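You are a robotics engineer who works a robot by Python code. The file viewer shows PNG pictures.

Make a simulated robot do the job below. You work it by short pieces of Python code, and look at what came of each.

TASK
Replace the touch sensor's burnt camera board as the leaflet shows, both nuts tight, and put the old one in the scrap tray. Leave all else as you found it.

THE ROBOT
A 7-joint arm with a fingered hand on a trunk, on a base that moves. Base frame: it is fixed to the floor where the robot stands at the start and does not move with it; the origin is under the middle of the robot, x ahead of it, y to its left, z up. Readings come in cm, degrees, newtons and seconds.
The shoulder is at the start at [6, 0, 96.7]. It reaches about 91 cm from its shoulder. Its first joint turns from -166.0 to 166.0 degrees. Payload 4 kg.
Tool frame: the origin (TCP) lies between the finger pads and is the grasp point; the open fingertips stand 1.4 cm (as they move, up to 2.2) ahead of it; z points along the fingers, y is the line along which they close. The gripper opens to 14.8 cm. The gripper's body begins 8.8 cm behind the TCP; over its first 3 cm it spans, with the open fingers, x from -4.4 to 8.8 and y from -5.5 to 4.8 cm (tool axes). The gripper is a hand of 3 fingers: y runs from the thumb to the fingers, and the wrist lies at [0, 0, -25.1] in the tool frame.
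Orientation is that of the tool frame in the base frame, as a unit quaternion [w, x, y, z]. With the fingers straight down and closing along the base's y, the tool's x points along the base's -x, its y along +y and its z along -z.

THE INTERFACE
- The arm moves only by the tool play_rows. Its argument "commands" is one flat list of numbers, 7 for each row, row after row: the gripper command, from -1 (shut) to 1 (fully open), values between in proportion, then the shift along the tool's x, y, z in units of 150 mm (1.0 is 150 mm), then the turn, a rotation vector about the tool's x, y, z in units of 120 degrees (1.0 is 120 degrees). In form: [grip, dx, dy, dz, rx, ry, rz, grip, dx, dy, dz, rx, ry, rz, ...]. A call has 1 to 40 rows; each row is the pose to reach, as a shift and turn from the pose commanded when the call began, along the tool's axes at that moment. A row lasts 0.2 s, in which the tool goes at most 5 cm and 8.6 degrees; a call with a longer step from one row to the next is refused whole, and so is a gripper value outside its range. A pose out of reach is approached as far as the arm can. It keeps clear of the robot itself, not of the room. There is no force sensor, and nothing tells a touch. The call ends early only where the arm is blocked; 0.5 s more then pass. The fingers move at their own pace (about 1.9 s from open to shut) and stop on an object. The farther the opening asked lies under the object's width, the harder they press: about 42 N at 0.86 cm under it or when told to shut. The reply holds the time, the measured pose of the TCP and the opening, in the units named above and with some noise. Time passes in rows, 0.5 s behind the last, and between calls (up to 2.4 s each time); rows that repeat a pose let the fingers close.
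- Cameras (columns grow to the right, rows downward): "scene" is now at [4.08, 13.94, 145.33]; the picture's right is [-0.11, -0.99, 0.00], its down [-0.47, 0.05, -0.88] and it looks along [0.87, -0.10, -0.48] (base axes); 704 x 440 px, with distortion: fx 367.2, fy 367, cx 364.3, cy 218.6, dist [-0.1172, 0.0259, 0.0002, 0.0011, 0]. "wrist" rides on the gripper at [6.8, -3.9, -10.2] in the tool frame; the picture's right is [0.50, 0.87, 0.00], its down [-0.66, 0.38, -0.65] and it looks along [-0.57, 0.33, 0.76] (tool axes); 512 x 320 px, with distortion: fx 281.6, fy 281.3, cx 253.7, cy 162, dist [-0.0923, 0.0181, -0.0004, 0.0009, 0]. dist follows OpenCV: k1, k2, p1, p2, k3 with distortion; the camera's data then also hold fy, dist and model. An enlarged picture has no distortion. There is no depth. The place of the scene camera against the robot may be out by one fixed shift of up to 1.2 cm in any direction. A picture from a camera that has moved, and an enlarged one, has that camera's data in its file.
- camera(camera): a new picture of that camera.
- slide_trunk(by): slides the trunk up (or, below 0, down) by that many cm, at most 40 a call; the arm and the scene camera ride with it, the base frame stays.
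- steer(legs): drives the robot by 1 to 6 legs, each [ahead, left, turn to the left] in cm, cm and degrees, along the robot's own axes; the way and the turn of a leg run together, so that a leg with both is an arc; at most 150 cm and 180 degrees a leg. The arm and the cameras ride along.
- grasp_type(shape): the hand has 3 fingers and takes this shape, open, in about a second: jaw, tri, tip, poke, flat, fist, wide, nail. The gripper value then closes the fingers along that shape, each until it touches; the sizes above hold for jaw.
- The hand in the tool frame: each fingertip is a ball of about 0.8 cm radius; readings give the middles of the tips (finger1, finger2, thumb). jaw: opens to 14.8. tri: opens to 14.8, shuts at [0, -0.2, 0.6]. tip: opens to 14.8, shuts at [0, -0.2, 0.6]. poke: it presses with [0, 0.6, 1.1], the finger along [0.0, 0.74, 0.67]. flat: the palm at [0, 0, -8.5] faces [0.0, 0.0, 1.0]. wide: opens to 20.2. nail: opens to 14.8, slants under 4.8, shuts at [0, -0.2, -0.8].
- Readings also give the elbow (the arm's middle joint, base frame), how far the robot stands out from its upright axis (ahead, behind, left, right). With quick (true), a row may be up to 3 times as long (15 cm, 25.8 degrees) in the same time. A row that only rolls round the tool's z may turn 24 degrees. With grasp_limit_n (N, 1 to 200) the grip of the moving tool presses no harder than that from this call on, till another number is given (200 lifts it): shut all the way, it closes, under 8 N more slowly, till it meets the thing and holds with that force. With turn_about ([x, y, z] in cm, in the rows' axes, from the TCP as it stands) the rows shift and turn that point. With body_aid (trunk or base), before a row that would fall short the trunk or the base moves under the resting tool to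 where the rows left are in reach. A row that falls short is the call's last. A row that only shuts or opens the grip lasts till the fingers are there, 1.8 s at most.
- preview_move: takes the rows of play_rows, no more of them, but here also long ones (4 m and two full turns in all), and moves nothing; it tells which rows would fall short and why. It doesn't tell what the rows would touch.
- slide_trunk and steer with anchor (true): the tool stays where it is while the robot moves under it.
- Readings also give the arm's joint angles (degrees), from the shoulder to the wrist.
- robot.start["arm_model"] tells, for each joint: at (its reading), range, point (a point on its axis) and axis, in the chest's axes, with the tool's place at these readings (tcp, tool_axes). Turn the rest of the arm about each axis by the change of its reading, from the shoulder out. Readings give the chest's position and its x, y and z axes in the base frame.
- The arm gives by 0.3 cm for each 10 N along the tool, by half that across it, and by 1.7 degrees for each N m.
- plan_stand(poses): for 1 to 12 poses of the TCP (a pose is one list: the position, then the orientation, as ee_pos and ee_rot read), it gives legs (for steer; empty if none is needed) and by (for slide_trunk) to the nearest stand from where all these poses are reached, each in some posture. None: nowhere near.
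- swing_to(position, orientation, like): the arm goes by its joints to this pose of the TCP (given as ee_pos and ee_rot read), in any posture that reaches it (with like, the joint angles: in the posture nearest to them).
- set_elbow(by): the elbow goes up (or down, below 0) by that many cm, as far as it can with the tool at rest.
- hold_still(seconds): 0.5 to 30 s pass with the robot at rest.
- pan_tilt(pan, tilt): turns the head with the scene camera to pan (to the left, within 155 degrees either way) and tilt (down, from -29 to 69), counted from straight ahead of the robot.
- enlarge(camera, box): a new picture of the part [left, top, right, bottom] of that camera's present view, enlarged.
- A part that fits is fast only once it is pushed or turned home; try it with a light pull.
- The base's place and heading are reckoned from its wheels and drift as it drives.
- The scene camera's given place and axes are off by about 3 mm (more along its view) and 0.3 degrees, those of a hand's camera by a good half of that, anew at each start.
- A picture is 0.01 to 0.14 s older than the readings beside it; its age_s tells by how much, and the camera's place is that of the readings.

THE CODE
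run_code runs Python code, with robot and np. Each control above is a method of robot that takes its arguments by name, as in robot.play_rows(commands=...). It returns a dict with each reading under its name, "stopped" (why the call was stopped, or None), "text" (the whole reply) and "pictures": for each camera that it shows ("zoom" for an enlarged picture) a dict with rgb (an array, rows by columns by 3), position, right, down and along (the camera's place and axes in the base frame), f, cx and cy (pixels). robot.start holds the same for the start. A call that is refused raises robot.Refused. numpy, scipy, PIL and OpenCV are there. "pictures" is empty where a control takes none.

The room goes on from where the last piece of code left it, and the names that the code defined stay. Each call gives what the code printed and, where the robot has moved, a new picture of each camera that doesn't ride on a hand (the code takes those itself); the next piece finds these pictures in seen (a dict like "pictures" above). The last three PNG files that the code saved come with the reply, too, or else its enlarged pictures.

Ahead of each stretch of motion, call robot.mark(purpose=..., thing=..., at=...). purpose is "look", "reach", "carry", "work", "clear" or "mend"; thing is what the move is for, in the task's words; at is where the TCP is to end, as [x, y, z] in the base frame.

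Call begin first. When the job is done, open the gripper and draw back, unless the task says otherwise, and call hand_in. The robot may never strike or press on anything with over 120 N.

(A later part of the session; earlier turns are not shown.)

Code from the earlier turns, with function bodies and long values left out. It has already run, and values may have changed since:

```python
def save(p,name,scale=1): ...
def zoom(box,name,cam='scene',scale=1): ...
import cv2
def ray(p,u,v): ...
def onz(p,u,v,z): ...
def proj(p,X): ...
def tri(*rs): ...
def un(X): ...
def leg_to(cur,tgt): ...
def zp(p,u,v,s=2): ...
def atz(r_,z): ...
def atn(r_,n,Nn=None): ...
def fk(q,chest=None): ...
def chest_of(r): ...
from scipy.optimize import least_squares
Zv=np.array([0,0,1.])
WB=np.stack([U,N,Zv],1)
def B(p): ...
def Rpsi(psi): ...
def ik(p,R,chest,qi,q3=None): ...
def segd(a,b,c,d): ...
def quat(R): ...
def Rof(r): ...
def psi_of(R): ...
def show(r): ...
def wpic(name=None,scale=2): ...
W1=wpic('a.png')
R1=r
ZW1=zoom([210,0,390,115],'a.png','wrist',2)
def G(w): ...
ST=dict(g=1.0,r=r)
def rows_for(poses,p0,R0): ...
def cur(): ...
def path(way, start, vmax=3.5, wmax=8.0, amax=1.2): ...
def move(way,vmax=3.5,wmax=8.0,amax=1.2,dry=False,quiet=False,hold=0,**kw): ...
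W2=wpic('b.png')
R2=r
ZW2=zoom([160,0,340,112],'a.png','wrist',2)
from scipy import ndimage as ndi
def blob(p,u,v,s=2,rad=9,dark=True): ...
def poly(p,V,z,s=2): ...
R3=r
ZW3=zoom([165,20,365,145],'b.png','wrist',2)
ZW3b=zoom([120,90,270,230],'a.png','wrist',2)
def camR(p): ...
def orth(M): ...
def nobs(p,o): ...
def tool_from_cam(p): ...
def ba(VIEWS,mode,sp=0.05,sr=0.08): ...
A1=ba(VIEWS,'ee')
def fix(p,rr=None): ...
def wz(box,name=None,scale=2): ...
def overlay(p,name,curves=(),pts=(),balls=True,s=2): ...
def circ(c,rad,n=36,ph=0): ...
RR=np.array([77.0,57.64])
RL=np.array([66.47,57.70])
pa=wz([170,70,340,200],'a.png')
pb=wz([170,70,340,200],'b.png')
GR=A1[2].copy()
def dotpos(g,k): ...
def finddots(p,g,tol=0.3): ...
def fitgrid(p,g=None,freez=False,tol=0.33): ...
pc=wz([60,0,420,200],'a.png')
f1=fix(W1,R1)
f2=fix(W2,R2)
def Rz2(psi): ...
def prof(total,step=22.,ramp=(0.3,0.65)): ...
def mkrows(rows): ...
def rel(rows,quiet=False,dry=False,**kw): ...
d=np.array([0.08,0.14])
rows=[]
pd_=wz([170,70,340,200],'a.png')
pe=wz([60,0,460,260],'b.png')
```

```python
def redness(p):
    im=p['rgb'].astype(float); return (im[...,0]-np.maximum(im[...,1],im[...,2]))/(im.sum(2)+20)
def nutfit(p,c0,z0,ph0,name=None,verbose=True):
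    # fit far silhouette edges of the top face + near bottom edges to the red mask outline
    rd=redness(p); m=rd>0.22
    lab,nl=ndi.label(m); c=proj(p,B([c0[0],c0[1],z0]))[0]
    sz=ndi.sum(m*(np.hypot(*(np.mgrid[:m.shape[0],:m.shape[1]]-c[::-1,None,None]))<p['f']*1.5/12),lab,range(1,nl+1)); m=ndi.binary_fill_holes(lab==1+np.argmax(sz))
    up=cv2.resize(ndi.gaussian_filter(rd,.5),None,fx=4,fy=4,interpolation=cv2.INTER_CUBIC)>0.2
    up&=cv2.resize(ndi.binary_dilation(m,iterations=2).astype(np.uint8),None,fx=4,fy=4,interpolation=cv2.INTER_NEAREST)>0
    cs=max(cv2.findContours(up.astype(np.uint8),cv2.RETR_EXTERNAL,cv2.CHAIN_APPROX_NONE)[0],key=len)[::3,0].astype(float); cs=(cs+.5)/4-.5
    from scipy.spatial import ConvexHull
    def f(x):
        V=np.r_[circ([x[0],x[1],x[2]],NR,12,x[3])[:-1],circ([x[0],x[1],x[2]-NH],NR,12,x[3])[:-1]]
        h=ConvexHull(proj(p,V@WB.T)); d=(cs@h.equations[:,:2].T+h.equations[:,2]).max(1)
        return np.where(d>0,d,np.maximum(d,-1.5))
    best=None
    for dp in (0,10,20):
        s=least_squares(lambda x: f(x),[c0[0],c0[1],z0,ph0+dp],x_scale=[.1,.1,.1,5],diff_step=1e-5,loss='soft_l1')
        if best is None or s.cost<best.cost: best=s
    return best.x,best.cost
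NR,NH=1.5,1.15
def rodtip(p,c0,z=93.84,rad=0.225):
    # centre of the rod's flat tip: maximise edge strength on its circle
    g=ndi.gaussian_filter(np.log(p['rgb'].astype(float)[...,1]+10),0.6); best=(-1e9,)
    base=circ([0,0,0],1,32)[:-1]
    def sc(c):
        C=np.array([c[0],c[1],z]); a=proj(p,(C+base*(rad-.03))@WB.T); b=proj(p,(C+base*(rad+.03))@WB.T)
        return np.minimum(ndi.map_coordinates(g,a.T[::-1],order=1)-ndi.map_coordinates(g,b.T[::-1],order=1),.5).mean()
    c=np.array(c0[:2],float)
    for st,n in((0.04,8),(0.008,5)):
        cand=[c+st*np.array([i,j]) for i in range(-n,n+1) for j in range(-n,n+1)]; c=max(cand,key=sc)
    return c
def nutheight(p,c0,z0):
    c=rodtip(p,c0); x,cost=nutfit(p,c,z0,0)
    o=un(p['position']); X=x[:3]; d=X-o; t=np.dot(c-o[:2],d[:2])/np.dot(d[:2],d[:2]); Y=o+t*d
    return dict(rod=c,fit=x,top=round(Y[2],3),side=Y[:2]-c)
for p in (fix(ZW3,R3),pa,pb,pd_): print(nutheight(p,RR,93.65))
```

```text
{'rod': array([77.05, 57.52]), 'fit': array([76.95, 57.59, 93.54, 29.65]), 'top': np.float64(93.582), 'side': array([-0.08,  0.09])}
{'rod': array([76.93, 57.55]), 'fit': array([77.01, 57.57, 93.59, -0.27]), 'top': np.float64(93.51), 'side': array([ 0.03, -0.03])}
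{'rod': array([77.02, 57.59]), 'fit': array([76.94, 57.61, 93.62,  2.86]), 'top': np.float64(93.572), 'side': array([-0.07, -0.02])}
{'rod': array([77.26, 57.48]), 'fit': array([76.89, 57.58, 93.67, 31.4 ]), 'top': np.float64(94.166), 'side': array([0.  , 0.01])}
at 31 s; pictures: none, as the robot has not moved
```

```python
def nutheight(p,c0,z0,rad=0.3):
    c=rodtip(p,c0,rad=rad); x,cost=nutfit(p,c,z0,0)
    o=un(p['position']); X=x[:3]; d=X-o; t=np.dot(c-o[:2],d[:2])/np.dot(d[:2],d[:2]); Y=o+t*d
    return dict(rod=c,fit=x,top=round(float(Y[2]),3),side=Y[:2]-c)
for p in (fix(ZW3,R3),pa,pb,pd_): print(nutheight(p,RR,93.65))
h=nutheight(pd_,RR,93.65); x=h['fit']
overlay(pd_,'a.png',[circ(x[:3],1.5,12,x[3]),circ([x[0],x[1],x[2]-NH],1.5,12,x[3]),circ([*h['rod'],93.84],.3)],balls=False)
```

```text
{'rod': array([76.99, 57.62]), 'fit': array([76.95, 57.59, 93.54, 29.65]), 'top': 93.633, 'side': array([-0.,  0.])}
{'rod': array([77.02, 57.6 ]), 'fit': array([77.01, 57.57, 93.59, -0.27]), 'top': 93.634, 'side': array([ 0.01, -0.01])}
{'rod': array([76.9 , 57.62]), 'fit': array([76.94, 57.61, 93.62,  2.86]), 'top': 93.657, 'side': array([0.04, 0.01])}
{'rod': array([76.94, 57.56]), 'fit': array([76.89, 57.58, 93.67,  1.4 ]), 'top': 93.741, 'side': array([0.  , 0.01])}
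at 31 s; pictures: a.png
```

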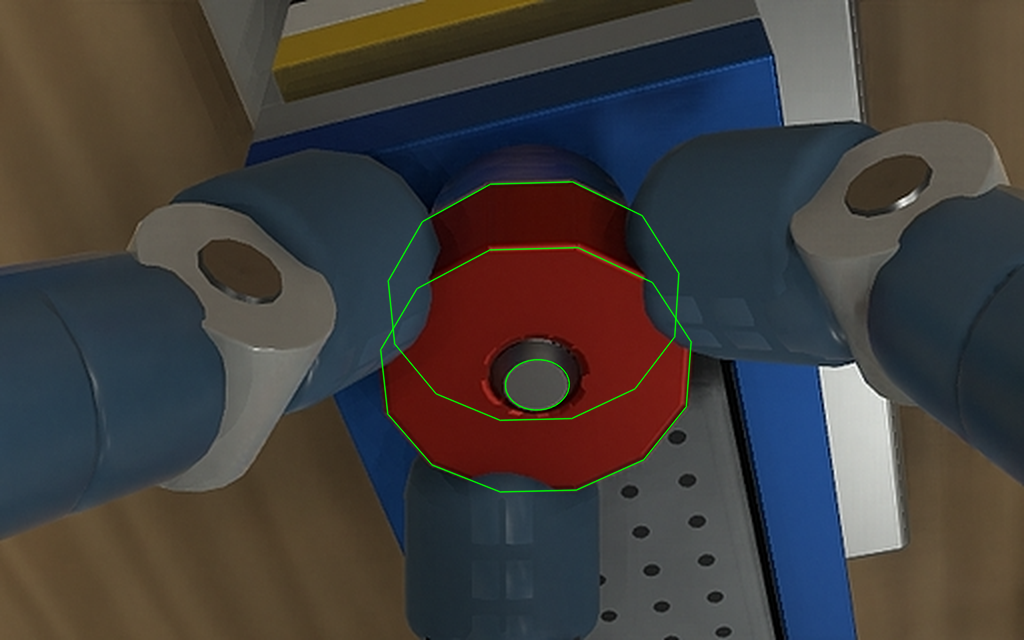

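```python
turnsR=300
rows=[(-1,*(Rz2(314.3)@d-Rz2(314.3+a_)@d),0.01*a_/30,a_) for a_ in (8,22,30)]
e=np.array(rows[-1][1:]); rows.append((G(4.0),*e))
cmd_off=np.array([76.90,57.78])+Rz2(14.3)@d-Rz2(344.3)@d-RR; print(cmd_off)
for a_ in prof(360,23.5): rows.append((G(4.0),*(e[:2]-cmd_off*min(1,a_/90)),e[2]+0.08*a_/360,30-a_))
r=rel(rows); turnsR+=30
def look(c0,z0,name='a.png'):
    p=wz([150,50,360,235],name); x=fitgrid(p,freez=True); h=nutheight(p,c0,z0); t=un(p['t'])
    print(h,'tcp-rod',t[:2]-h['rod'],'tcp by dots',None if x is None else t-[x[0],x[1],x[3]]-[*c0,0]); return p,x,h
p,x,h=look(RR,93.75)
```

```text
[-0.03  0.18]
t 37.8 tcp [77.08 57.47 93.97] psi 344.45 tilt [ 0.41 -0.07] w 4.13 q [11.0, 47.7, -16.9, 77.2, 14.5, 57.0, 165.5] tips [[2.45, 1.37, 0.57], [-2.45, 1.44, 0.64], [-0.03, -2.76, 0.5]] chestz 113.64  
dots 17 shift du,dn,dyaw,dz [-0.05 -0.16 -0.09  0.06] rms px 0.07
{'rod': array([76.92, 57.46]), 'fit': array([76.92, 57.46, 93.75,  2.05]), 'top': 93.753, 'side': array([-0.  ,  0.01])} tcp-rod [0.16 0.01] tcp by dots [ 0.13 -0.01 93.91]
at 38 s; pictures: scene, a.png
```

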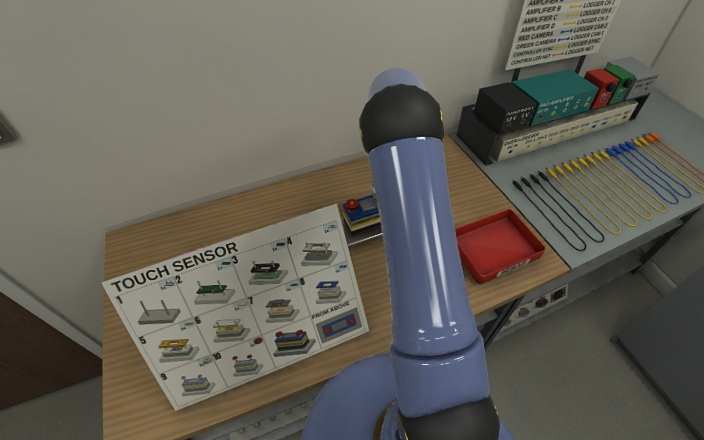

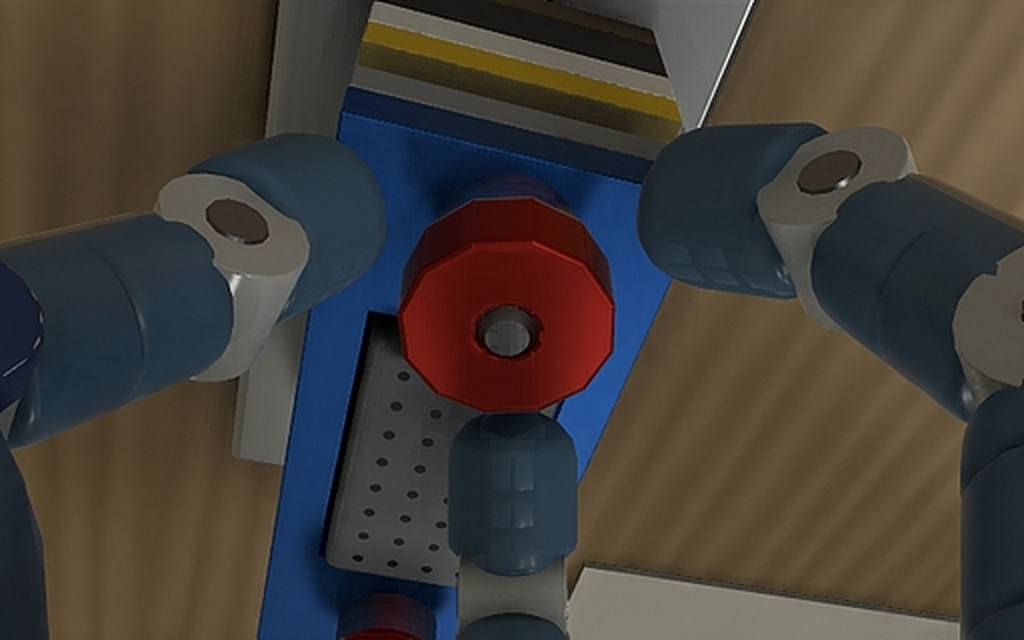

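```python
PITCH=0.125
def stroke(sign,ang=360,pre=(0,0,0),lim=15,quiet=True,step=23.5):
    e=np.array(pre,float); rows=[]
    if np.any(e): rows.append((ST['g'],*e,0))
    rows.append((-1,*e,0))
    for a_ in prof(sign*ang,step): rows.append((-1,e[0],e[1],e[2]+PITCH*a_/360,a_))
    return rel(rows,quiet=quiet,grasp_limit_n=lim)
def rewind(sign,ang=360,corr=(0,0,0),quiet=True):
    rows=[(G(4.0),0,0,0,0)]
    for a_ in prof(-sign*ang,23.5): rows.append((G(4.0),*(np.array(corr)*abs(a_)/ang),a_))
    return rel(rows,quiet=quiet)
r=stroke(1,pre=(-0.12,0,0),quiet=False); turnsR+=360
p,x,h=look(RR,93.85,'a.png')
r=rewind(1,quiet=False)
p,x,h=look(RR,93.85,'b.png')
r=stroke(1,quiet=False); turnsR+=360
p,x,h=look(RR,94,'c.png')
```

```text
t 42.9 tcp [76.98 57.59 93.91] psi 344.28 tilt [ 0.35 -0.22] w 2.38 q [52.8, 61.2, 58.4, 77.5, -53.0, 70.0, -154.2] tips [[1.7, 0.94, 0.67], [-1.64, 1.09, 0.53], [-0.01, -2.0, 0.55]] chestz 113.53  
dots 18 shift du,dn,dyaw,dz [-0.05  0.03 -0.06 -0.07] rms px 0.11
{'rod': array([76.99, 57.66]), 'fit': array([76.93, 57.66, 93.76, -2.74]), 'top': 93.84, 'side': array([-0.  ,  0.01])} tcp-rod [-0.01 -0.08] tcp by dots [ 0.03 -0.08 93.98]
t 47.9 tcp [76.89 57.52 93.93] psi 344.12 tilt [ 0.15 -0.06] w 3.97 q [12.2, 47.2, -14.8, 77.4, 12.8, 57.0, 166.8] tips [[2.34, 1.38, 0.5], [-2.43, 1.39, 0.65], [-0.01, -2.77, 0.62]] chestz 113.53  
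dots 15 shift du,dn,dyaw,dz [-0.08 -0.07 -0.1  -0.1 ] rms px 0.07
{'rod': array([76.97, 57.55]), 'fit': array([76.87, 57.55, 93.71, 27.57]), 'top': 93.831, 'side': array([-0.  ,  0.02])} tcp-rod [-0.08 -0.03] tcp by dots [-0.03 -0.04 94.03]
t 52.7 tcp [76.93 57.55 94.04] psi 344.61 tilt [ 0.05 -0.1 ] w 2.5 q [53.0, 61.2, 58.7, 77.3, -52.8, 70.4, -154.8] tips [[1.6, 0.82, 0.5], [-1.61, 0.93, 0.5], [-0.01, -2.02, 0.65]] chestz 113.6  
dots 16 shift du,dn,dyaw,dz [-0.02  0.03  0.02 -0.09] rms px 0.05
{'rod': array([77.02, 57.66]), 'fit': array([76.94, 57.66, 93.84, 22.63]), 'top': 93.942, 'side': array([-0.  ,  0.01])} tcp-rod [-0.09 -0.12] tcp by dots [-0.05 -0.13 94.13]
at 53 s; pictures: scene, a.png, b.png, c.png
```

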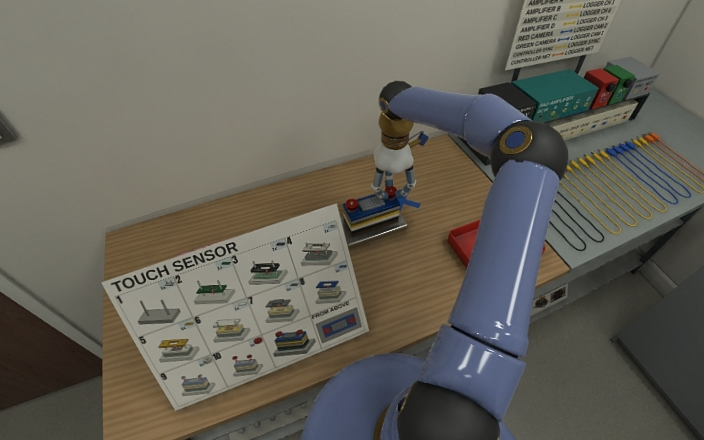

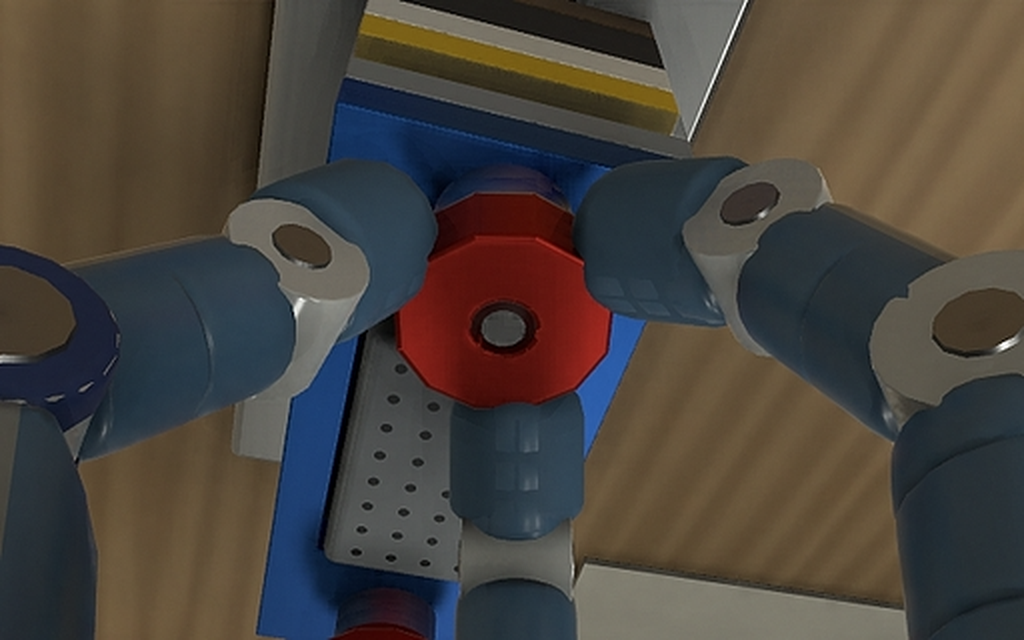

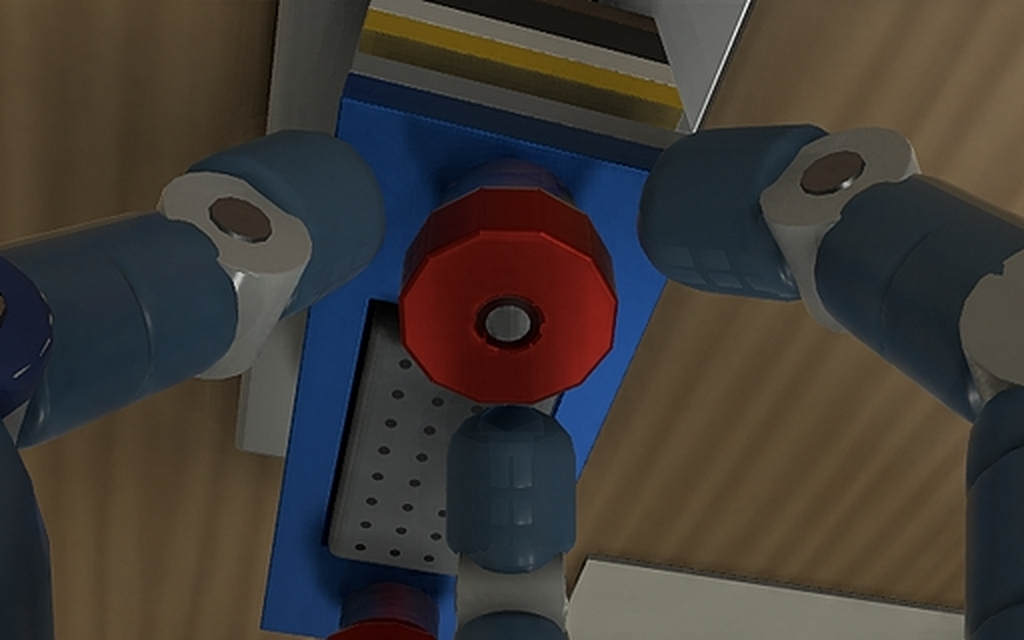

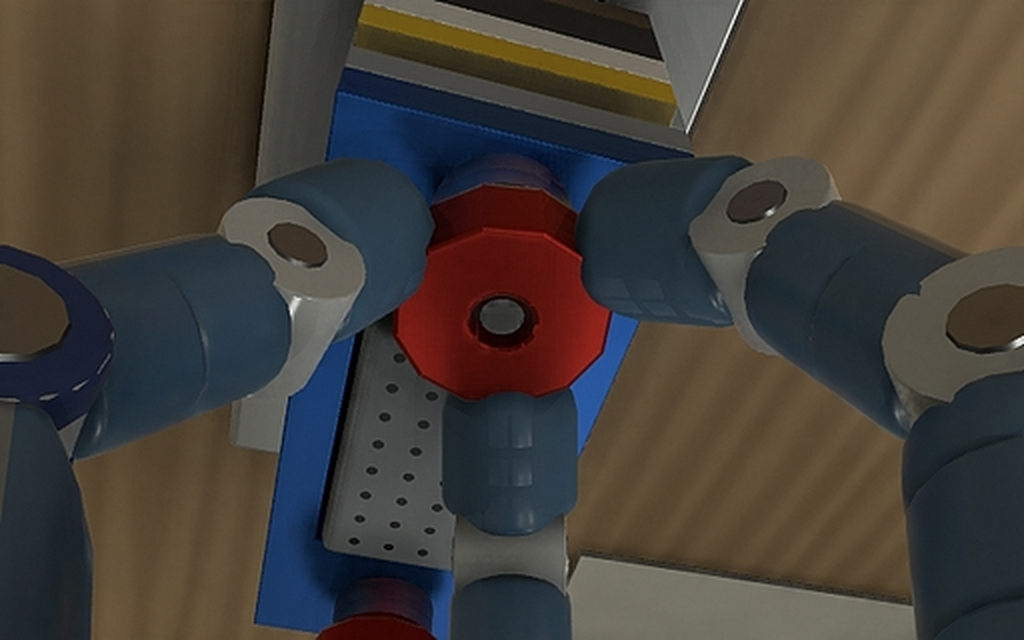

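```python
PITCH=0.105
def look(c0,z0,name='a.png',verbose=True):
    p=wz([150,50,360,235],name)
    import io,contextlib
    with contextlib.redirect_stdout(io.StringIO()): x=fitgrid(p,freez=True)
    if x is None: x=np.zeros(4); print('no dots')
    sh=np.array([x[0],x[1],x[3]]); f,cost=nutfit(p,np.array(c0)+sh[:2],z0,0)
    o=un(p['position'])-sh; X=f[:3]-sh; dd=X-o; t=np.dot(np.array(c0)-o[:2],dd[:2])/np.dot(dd[:2],dd[:2]); Y=o+t*dd
    tcp=un(p['t'])-sh
    out=dict(top=round(float(Y[2]),3),fit=X,ph=round(float(f[3]%30),1),side=Y[:2]-c0,tcp=tcp-[*c0,0],shift=x,w=ST['r']['grip_width'])
    if verbose: print(out)
    return out
for i in range(3):
    r=rewind(1,corr=(0.02,0.02,0) if i==0 else (0,0,0)); o=look(RR,94.0+.1*i,'b.png')
    r=stroke(1); turnsR+=360; o=look(RR,94.1+.1*i,'c.png')
    if r['stopped']: print(r['stopped']); break
print(turnsR)
```

```text
{'top': 93.993, 'fit': array([76.96, 57.63, 93.94]), 'ph': 22.9, 'side': array([ 0., -0.]), 'tcp': array([ 0.05, -0.07, 94.18]), 'shift': array([-0.03, -0.1 , -0.01, -0.12]), 'w': 4.05}
{'top': 94.123, 'fit': array([76.96, 57.62, 94.06]), 'ph': 21.2, 'side': array([ 0.  , -0.01]), 'tcp': array([ 0.  , -0.07, 94.25]), 'shift': array([ 0.02, -0.  , -0.08,  0.01]), 'w': 2.39}
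{'top': 94.122, 'fit': array([76.95, 57.62, 94.06]), 'ph': 21.5, 'side': array([ 0., -0.]), 'tcp': array([ 0.05, -0.02, 94.23]), 'shift': array([ 0.01, -0.02, -0.03,  0.  ]), 'w': 3.91}
{'top': 94.322, 'fit': array([76.95, 57.65, 94.26]), 'ph': 19.7, 'side': array([-0.01,  0.02]), 'tcp': array([-0.01, -0.05, 94.4 ]), 'shift': array([ 0.02, -0.04, -0.13, -0.  ]), 'w': 2.25}
{'top': 94.146, 'fit': array([76.94, 57.66, 94.07]), 'ph': 21.6, 'side': array([-0.01,  0.03]), 'tcp': array([-0.  , -0.03, 94.35]), 'shift': array([ 0.02, -0.04, -0.06,  0.  ]), 'w': 3.95}
{'top': 94.303, 'fit': array([77.03, 57.65, 94.35]), 'ph': 20.6, 'side': array([ 0., -0.]), 'tcp': array([ 0.03, -0.06, 94.52]), 'shift': array([ 0.03, -0.04, -0.06, -0.02]), 'w': 2.52}
2130
at 84 s; pictures: scene, b.png, c.png
```

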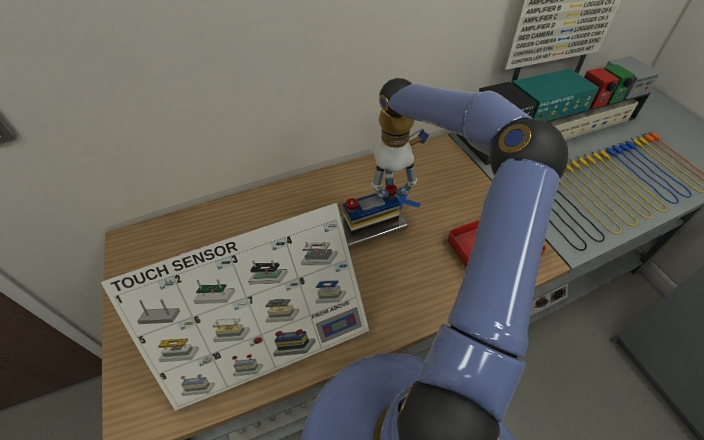

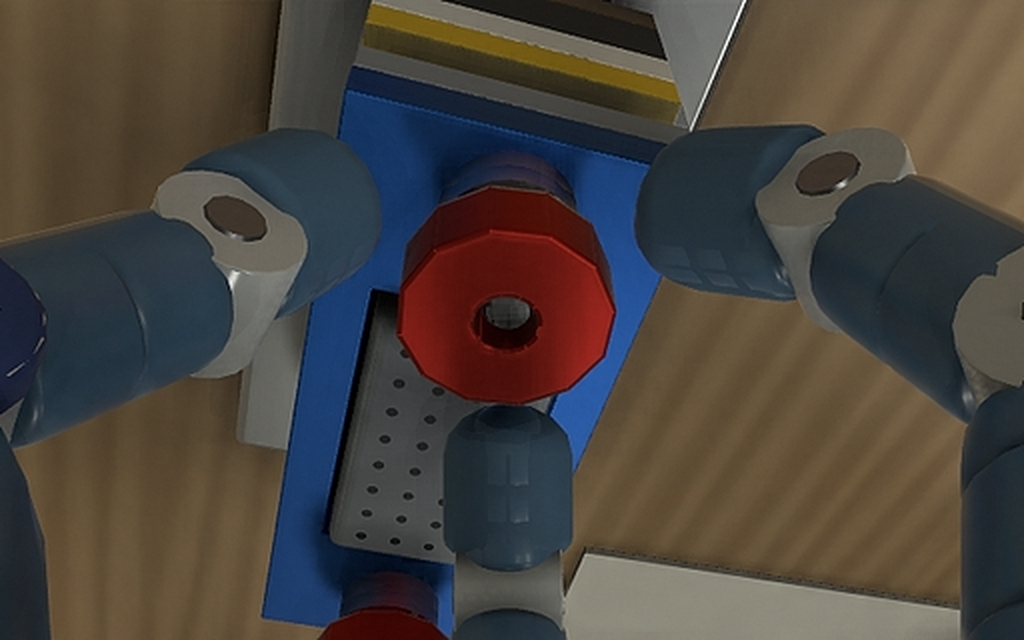

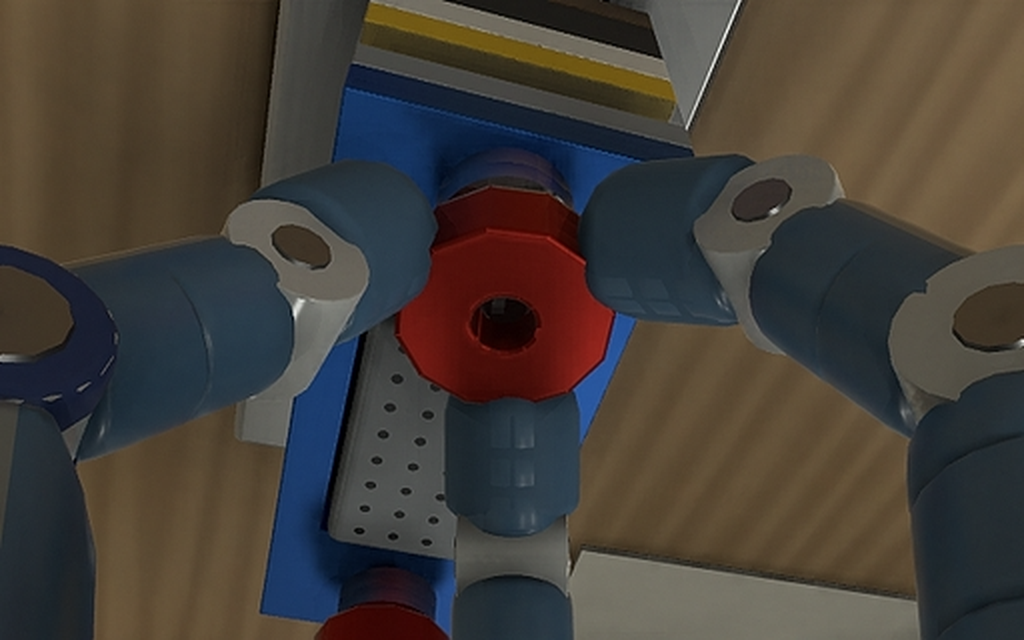

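```python
for a_,b_ in(((885,238),(242,154)),((948,208),(183,125))):
    print(un(atz(zp(pc,*a_),82.2)),un(atz(zp(pe,*b_),82.2)))
for a_,b_ in(((885,238),(469,229)),((948,208),(476,251))):
    X,e=tri(zp(pc,*a_),zp(f1,*b_)); print(un(X),e)
for a_,b_ in(((242,154),(469,229)),((183,125),(476,251))):
    X,e=tri(zp(pe,*a_),zp(f1,*b_)); print(un(X),e)
robot.mark(purpose='carry',thing='right nut',at=list(map(float,B([87,53,83.5]))))
r=rel([(-1,0,0,.15,0),(-1,0,0,.35,0)])
o=look(RR,94.6)
```

```text
[86.76 58.59 82.2 ] [79.22 66.   82.2 ]
[88.07 59.86 82.2 ] [80.56 67.36 82.2 ]
[86.98 58.48 81.89] [0.034, 0.034]
[88.41 59.73 81.68] [0.014, 0.014]
[81.61 58.16 93.38] [2.436, 2.436]
[82.27 58.67 93.81] [2.319, 2.319]
t 84.2 tcp [77.1  57.5  94.83] psi 344.28 tilt [ 0.2  -0.16] w 2.47 q [52.7, 60.0, 58.1, 76.9, -51.4, 70.7, -155.3] tips [[1.73, 0.87, 0.54], [-1.58, 0.87, 0.54], [0.0, -2.03, 0.58]] chestz 113.39  
{'top': 94.585, 'fit': array([77.04, 57.64, 94.63]), 'ph': 20.3, 'side': array([ 0.  , -0.01]), 'tcp': array([ 0.04, -0.06, 94.81]), 'shift': array([ 0.06, -0.08, -0.16,  0.02]), 'w': 2.47}
at 84 s; pictures: scene, a.png
```

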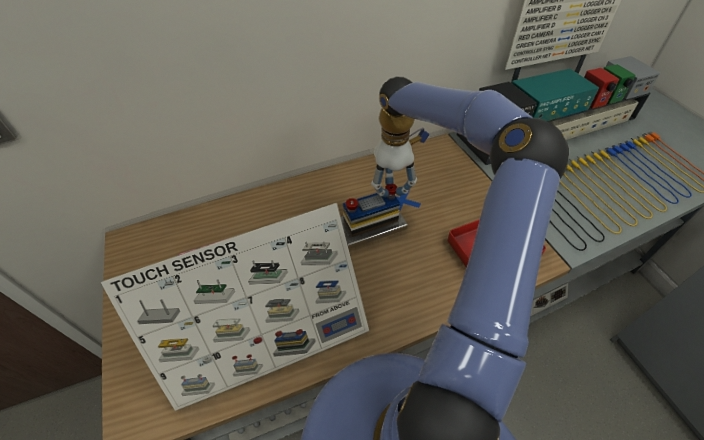

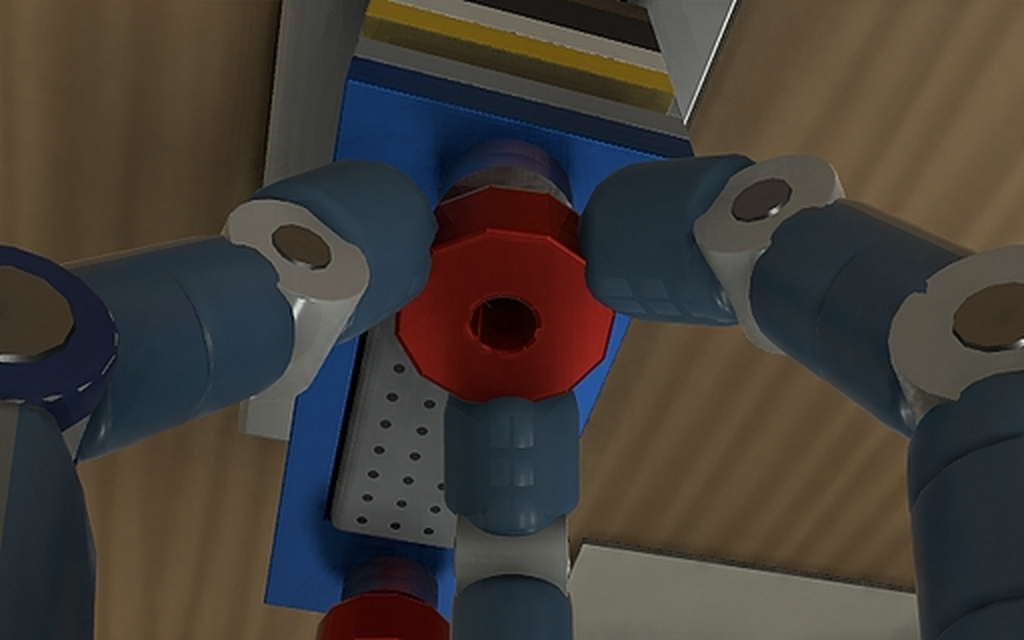

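```python
g1=fix(ZW1,R1); g2=fix(ZW2,R2)
for a_,b_ in(((242,154),(607,530)),((183,125),(616,598))):
    X,e=tri(zp(pe,*a_),zp(g1,*b_)); print(un(X),e)
X,e=tri(zp(pe,447,48),zp(f1,558,290)); print(un(X),e)
X,e=tri(zp(f2,828,36),zp(f1,584,286)); print(un(X),e)
X,e=tri(zp(f2,821,75),zp(f1,558,290)); print(un(X),e)
# base corners: top & bottom edges
X,e=tri(zp(fix(ZW3,R3),779,243),zp(g1,67,313)); print('base FR top',un(X),e)
X,e=tri(zp(pe,638,20),zp(g1,67,313)); print('base FR top',un(X),e)
X,e=tri(zp(pc,738,57),zp(g2,954,95)); print('base BR top',un(X),e)
X,e=tri(zp(pe,327,112),zp(g2,954,95)); print('base BR top',un(X),e)
for u,v in[(406,151),(405,158),(398,186),(392,205),(388,219)]:
    X,e=tri(zp(pe,u,v),(B([78.4,60.43,0]),Zv)); print(un(X),e)
```

```text
[79.14 66.22 81.92] [0.08, 0.08]
[80.49 67.63 81.83] [0.057, 0.057]
[81.8  58.76 93.5 ] [1.866, 1.866]
[87.02 67.51 82.05] [0.011, 0.011]
[88.55 66.34 81.65] [0.066, 0.066]
base FR top [80.09 53.02 84.02] [0.009, 0.009]
base FR top [80.08 53.01 84.05] [0.015, 0.015]
base BR top [80.09 62.24 84.08] [0.077, 0.077]
base BR top [80.14 62.16 84.03] [0.06, 0.06]
[78.37 60.39 83.71] [0.055, 0.055]
[78.36 60.37 84.27] [0.068, 0.068]
[78.35 60.37 86.36] [0.078, 0.078]
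[78.36 60.37 87.62] [0.068, 0.068]
[78.36 60.38 88.46] [0.067, 0.067]
at 84 s; pictures: none, as the robot has not moved
```

```python
print(ST['psi'],ST['g'])
NA=np.array([86.5,52.0]); NB=np.array([92.3,54.0]); ZD=82.0
r=move([(77.05,57.6,96.2,344.3)],vmax=1.0,amax=.6,quiet=True) if False else None
r=move([(77.1,57.5,96.3,344.3),(79,56.6,97,336),(85.5,52.6,94,305),(*NA,89,290),(*NA,84.6,284.3)],vmax=2.6,amax=.9)
p=wz([150,50,360,235],'a.png'); f,c=nutfit(p,un(p['t'])[:2],un(p['t'])[2]-.2,0); print(f,un(p['t']))
```

```text
344.3 -1.0
t 87.1 tcp [86.45 52.05 84.6 ] psi 284.33 tilt [0.13 0.1 ] w 2.46 q [58.2, 63.7, 43.3, 80.1, -48.5, 55.5, -106.9] tips [[1.73, 0.87, 0.54], [-1.58, 0.87, 0.54], [0.0, -2.03, 0.58]] chestz 113.43  
[86.57 52.04 84.49 20.86] [86.45 52.05 84.6 ]
at 87 s; pictures: scene, a.png
```

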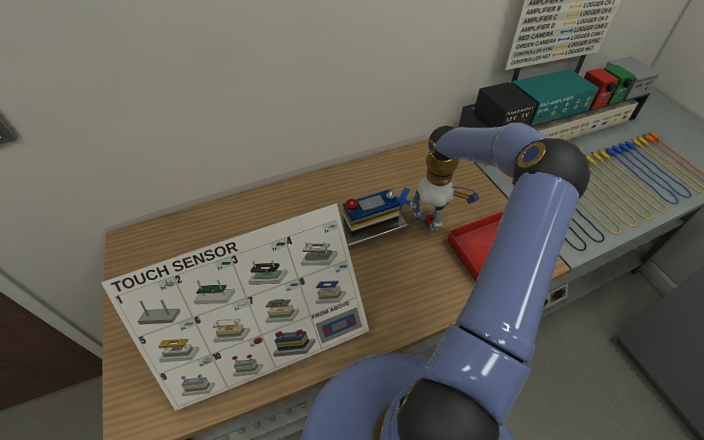

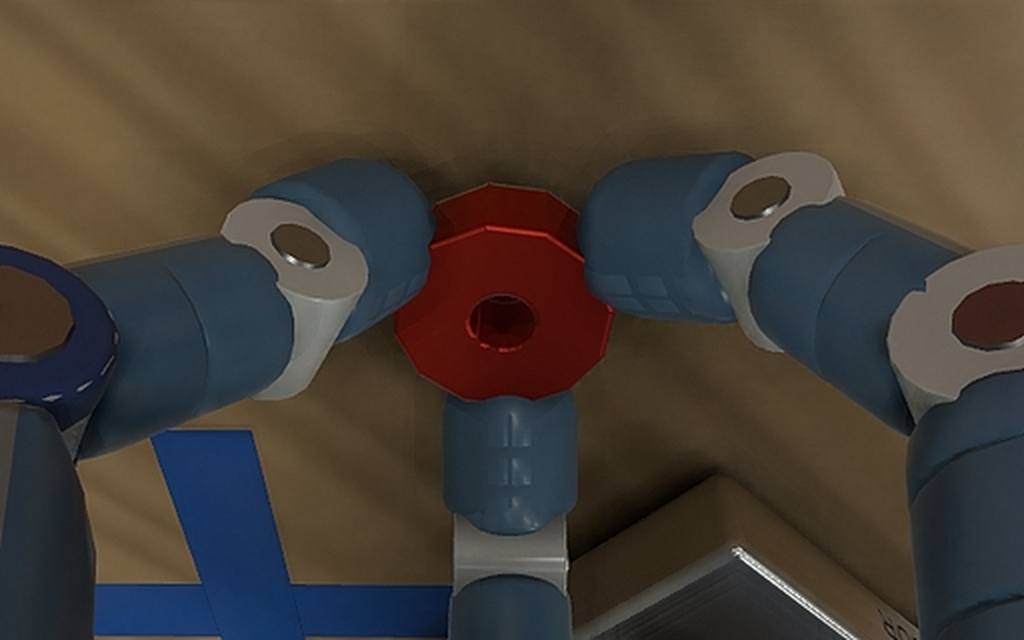

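```python
r=rel([(-1,0,0,-.5,0),(-1,0,0,-.95,0),(-1,0,0,-1.15,0)])
robot.mark(purpose='clear',thing='right nut',at=list(map(float,B([*NA,90]))))
r=rel([(G(4.3),0,0,0,0)])
p=wz([150,50,360,235],'a.png'); fA,c=nutfit(p,un(p['t'])[:2],un(p['t'])[2]-.2,0); print(fA,un(p['t'])); pA=p
print(nutfit(fix(ZW3b,R3),RL,93.63,0))
robot.mark(purpose='reach',thing='left nut',at=list(map(float,B([*RL,93.8]))))
way=[(*NA,87,284.3),(85,53,95,240),(80,55,98.5,170),(70,57.2,98.5,50),(*RL,96.2,-5)]
try: r=move(way,vmax=2.6,wmax=20,amax=.9)
except robot.Refused as e:
    print(e); r=move(way,vmax=2.6,wmax=20,amax=.9,quick=True)
o=look(RL,93.63,'b.png'); wpic('c.png');
```

```text
t 87.9 tcp [86.38 52.11 83.66] psi 284.33 tilt [ 0.23 -0.03] w 2.49 q [57.8, 64.7, 42.6, 79.9, -48.9, 54.6, -106.8] tips [[1.73, 0.87, 0.54], [-1.58, 0.87, 0.54], [0.0, -2.03, 0.58]] chestz 113.44  
t 89.4 tcp [86.46 52.09 83.4 ] psi 284.33 tilt [ 0.11 -0.01] w 4.53 q [57.8, 64.8, 42.5, 79.9, -49.0, 54.4, -106.8] tips [[2.42, 1.42, 0.54], [-2.51, 1.54, 0.52], [0.02, -2.97, 0.61]] chestz 113.43  
[86.56 52.08 83.42 21.5 ] [86.46 52.09 83.4 ]
(array([66.29, 57.66, 93.5 , -0.02]), np.float64(69.21567603609058))
row 4 steps farther than a row can; nothing moved
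t 93.8 tcp [66.54 57.77 96.38] psi 355.02 tilt [0.03 0.41] w 4.18 q [2.6, 40.4, -12.2, 85.1, 9.8, 55.2, 168.0] tips [[2.45, 1.57, 0.58], [-2.59, 1.47, 0.6], [0.02, -2.97, 0.61]] chestz 113.43  
no dots
{'top': 93.363, 'fit': array([66.57, 57.82, 93.6 ]), 'ph': 28.2, 'side': array([-0.03,  0.06]), 'tcp': array([ 0.07,  0.07, 96.38]), 'shift': array([0., 0., 0., 0.]), 'w': 4.18}
at 94 s; pictures: scene, a.png, b.png, c.png
```

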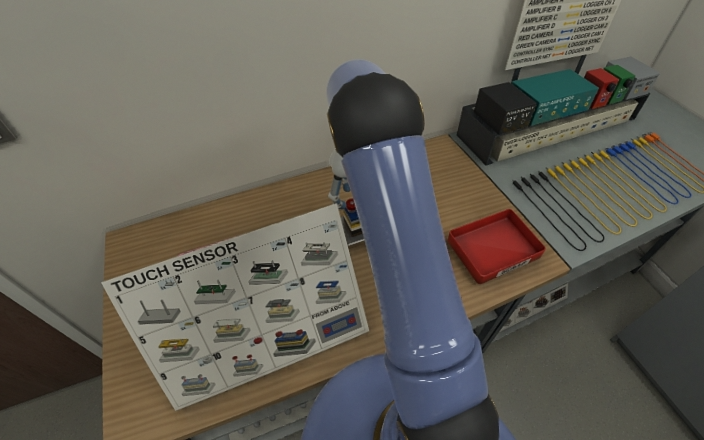

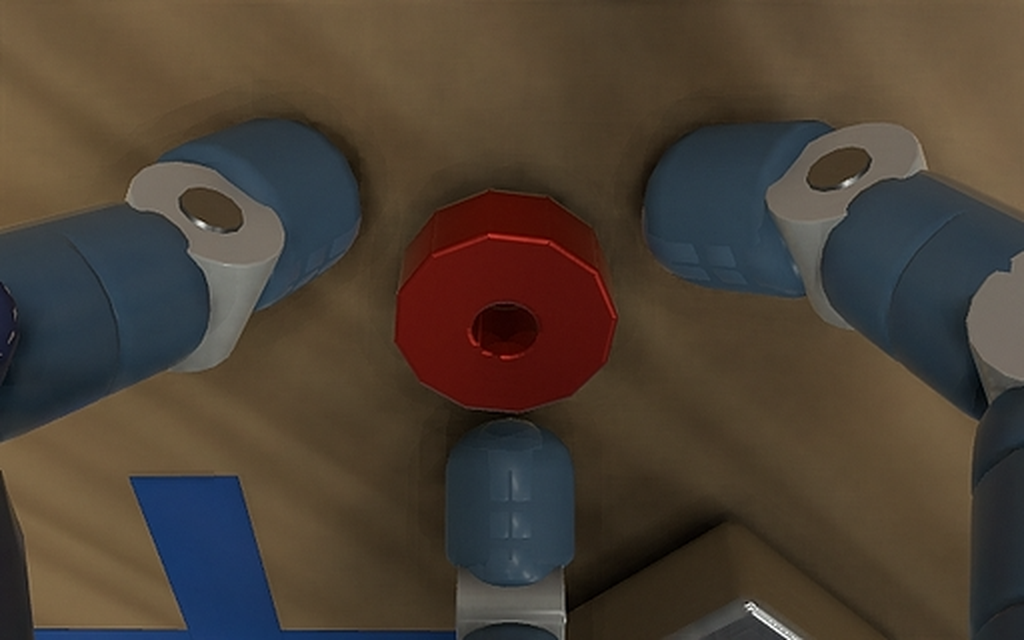

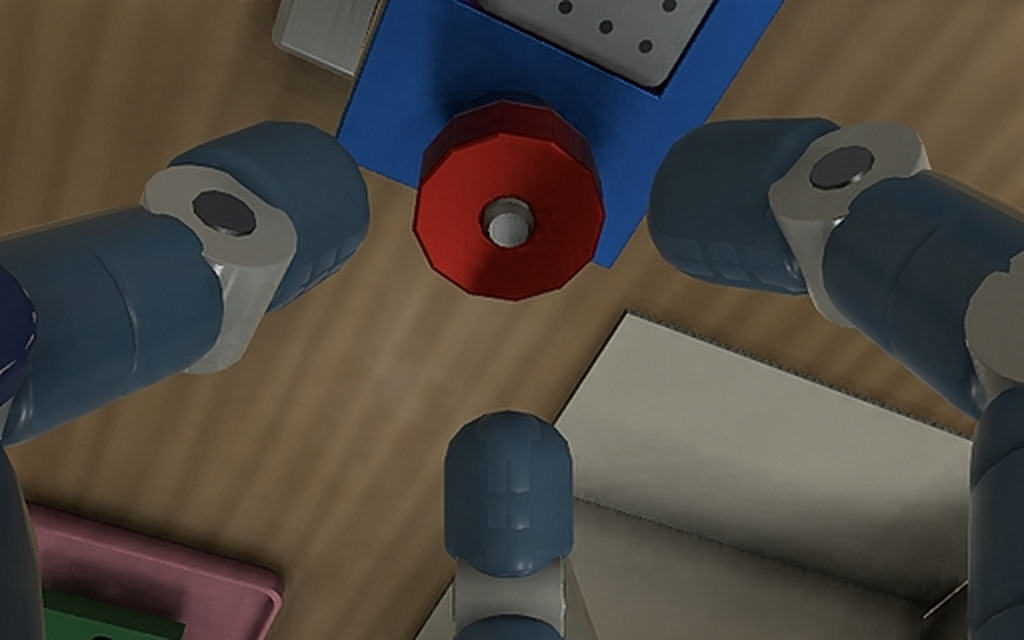

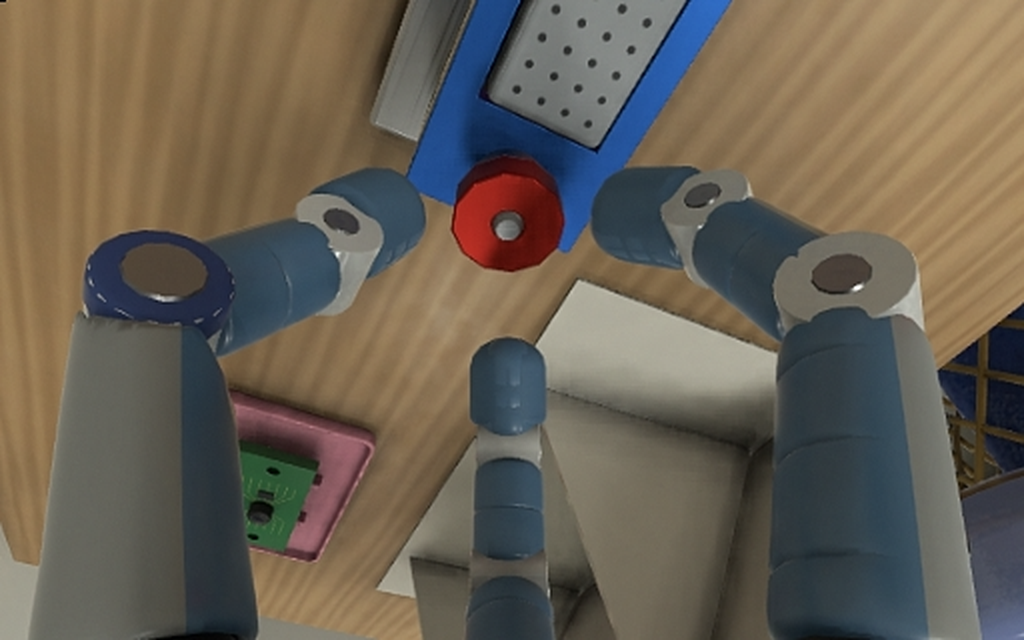

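```python
def boxaround(pts,m=15,full=None):
    full=full or fix(robot.camera(camera='wrist')['pictures']['wrist'])
    q=proj(full,np.array([B(x) for x in pts])); lo=q.min(0)-m; hi=q.max(0)+m
    return [max(0,lo[0]),max(0,lo[1]),min(512,hi[0]),min(320,hi[1])]
def dotshift(g=None,freez=True,name=None,tol=0.33):
    import io,contextlib
    g=GR if g is None else g
    b=boxaround([dotpos(g,k) for k in[(0,0),(0,3),(7,0),(7,3)]])
    if b[2]-b[0]<20 or b[3]-b[1]<20: return None
    p=wz(b,name)
    with contextlib.redirect_stdout(io.StringIO()): x=fitgrid(p,g,freez=freez,tol=tol)
    return x
def look(c0,z0,name='a.png',verbose=True):
    x=dotshift(); p=wz([150,50,360,235],name)
    if x is None: x=np.zeros(4); print('no dots')
    sh=np.array([x[0],x[1],x[3]]); f,cost=nutfit(p,np.array(c0)+sh[:2],z0,0)
    o=un(p['position'])-sh; X=f[:3]-sh; dd=X-o; t=np.dot(np.array(c0)-o[:2],dd[:2])/np.dot(dd[:2],dd[:2]); Y=o+t*dd
    tcp=un(p['t'])-sh
    out=dict(top=round(float(Y[2]),3),fit=X,ph=round(float(f[3]%30),1),side=Y[:2]-c0,tcp=tcp-[*c0,0],shift=x,w=ST['r']['grip_width'])
    if verbose: print(out)
    return out
o=look(RL,93.63,'b.png'); p=wz([150,50,360,235]); print(rodtip(p,RL,rad=.3)-o['shift'][:2])
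PB1=wz([105,190,195,290],'a.png')
```

```text
{'top': 93.635, 'fit': array([66.42, 57.7 , 93.55]), 'ph': 28.2, 'side': array([-0.01,  0.02]), 'tcp': array([-0.08, -0.05, 96.33]), 'shift': array([ 0.15,  0.12, -0.  ,  0.05]), 'w': 4.18}
[66.45 57.7 ]
at 94 s; pictures: b.png, a.png
```

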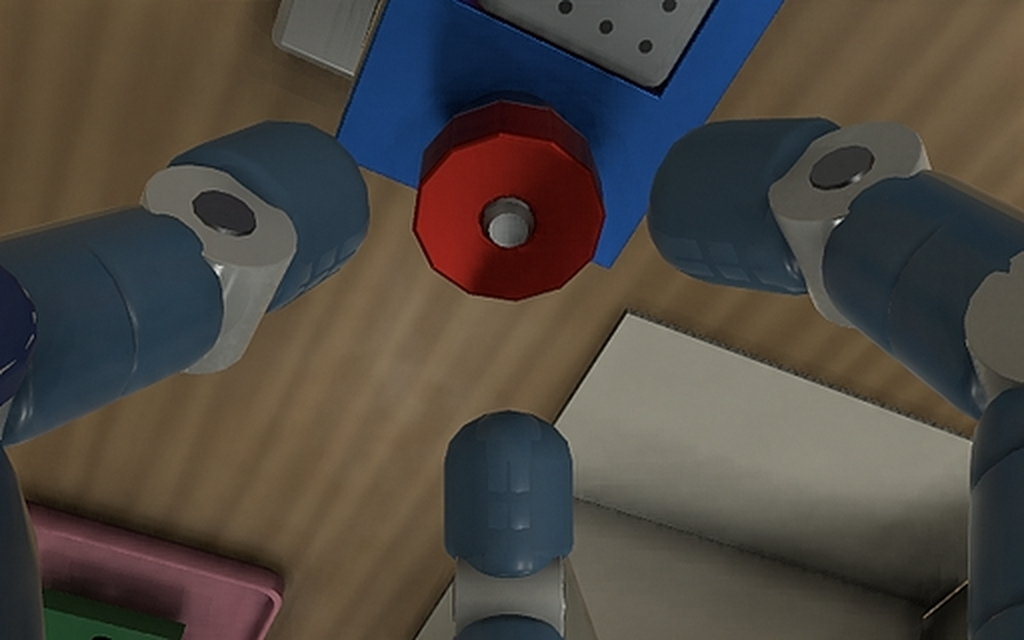

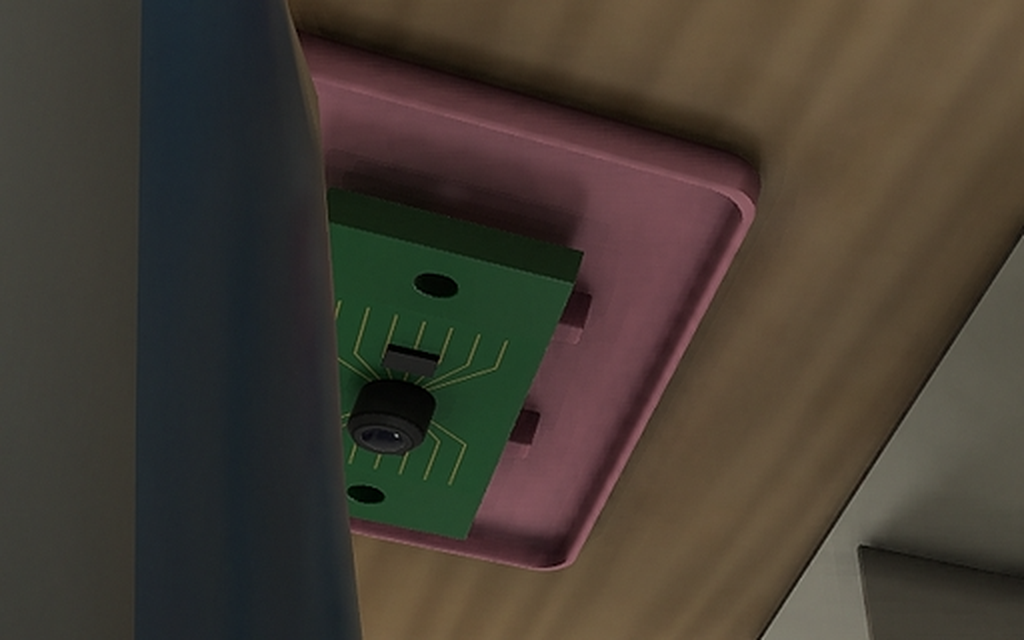

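```python
PITCH=0.125; RL=np.array([66.46,57.70])
r=rel([(G(4.3),.03,.02,-.6,0),(G(4.3),.06,.05,-1.5,0),(G(4.3),.06,.05,-2.2,0),(G(4.3),.06,.05,-2.56,0)])
o=look(RL,93.63,'a.png')
rel([(G(4.3),0,0,0,a_) for a_ in prof(372,23.5)],dry=True)
robot.mark(purpose='work',thing='left nut',at=list(map(float,B([*RL,94.3]))))
def stroke(sign,ang=360,pre=(0,0,0),lim=15,quiet=True,step=23.5,ramp=(0.3,0.65),extra=0):
    e=np.array(pre,float); rows=[]
    if np.any(e): rows.append((ST['g'],*e,0))
    rows.append((-1,*e,0))
    for a_ in prof(sign*ang,step,ramp): rows.append((-1,e[0],e[1],e[2]+PITCH*a_/360+extra*abs(a_)/ang,a_))
    return rel(rows,quiet=quiet,grasp_limit_n=lim)
if np.abs(o['tcp'][:2]).max()<0.15:
    r=stroke(1,372,lim=30,quiet=False,ramp=(.15,.35,.65)); turnsL=372; o=look(RL,93.75,'b.png')
```

```text
t 95.0 tcp [66.47 57.65 93.7 ] psi 355.18 tilt [-0.07  0.36] w 4.18 q [0.4, 43.3, -15.4, 85.8, 13.4, 52.5, 165.3] tips [[2.45, 1.57, 0.58], [-2.59, 1.47, 0.6], [0.02, -2.97, 0.61]] chestz 113.44  
{'top': 93.629, 'fit': array([66.42, 57.69, 93.58]), 'ph': 28.7, 'side': array([-0.  ,  0.01]), 'tcp': array([-0.09,  0.06, 93.67]), 'shift': array([ 0.09, -0.11,  0.01,  0.03]), 'w': 4.18}
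every row is in reach
fingertips at the last pose, as now bent (base frame): [[81.8, -36.0, 93.2], [78.9, -31.7, 93.2], [84.1, -31.4, 93.2]]
t 100.5 tcp [66.44 57.65 93.77] psi 7.72 tilt [-0.28 -0.2 ] w 2.18 q [47.2, 60.6, 62.7, 85.5, -55.9, 68.9, -162.8] tips [[1.54, 1.45, 0.49], [-1.87, 0.63, 0.48], [0.02, -1.39, 0.33]] chestz 113.52  
{'top': 93.91, 'fit': array([66.43, 57.45, 93.68]), 'ph': 17.7, 'side': array([ 0.11, -0.13]), 'tcp': array([-0.02,  0.21, 93.73]), 'shift': array([-0.  , -0.27,  2.15,  0.04]), 'w': 2.18}
at 100 s; pictures: scene, a.png, b.png
```

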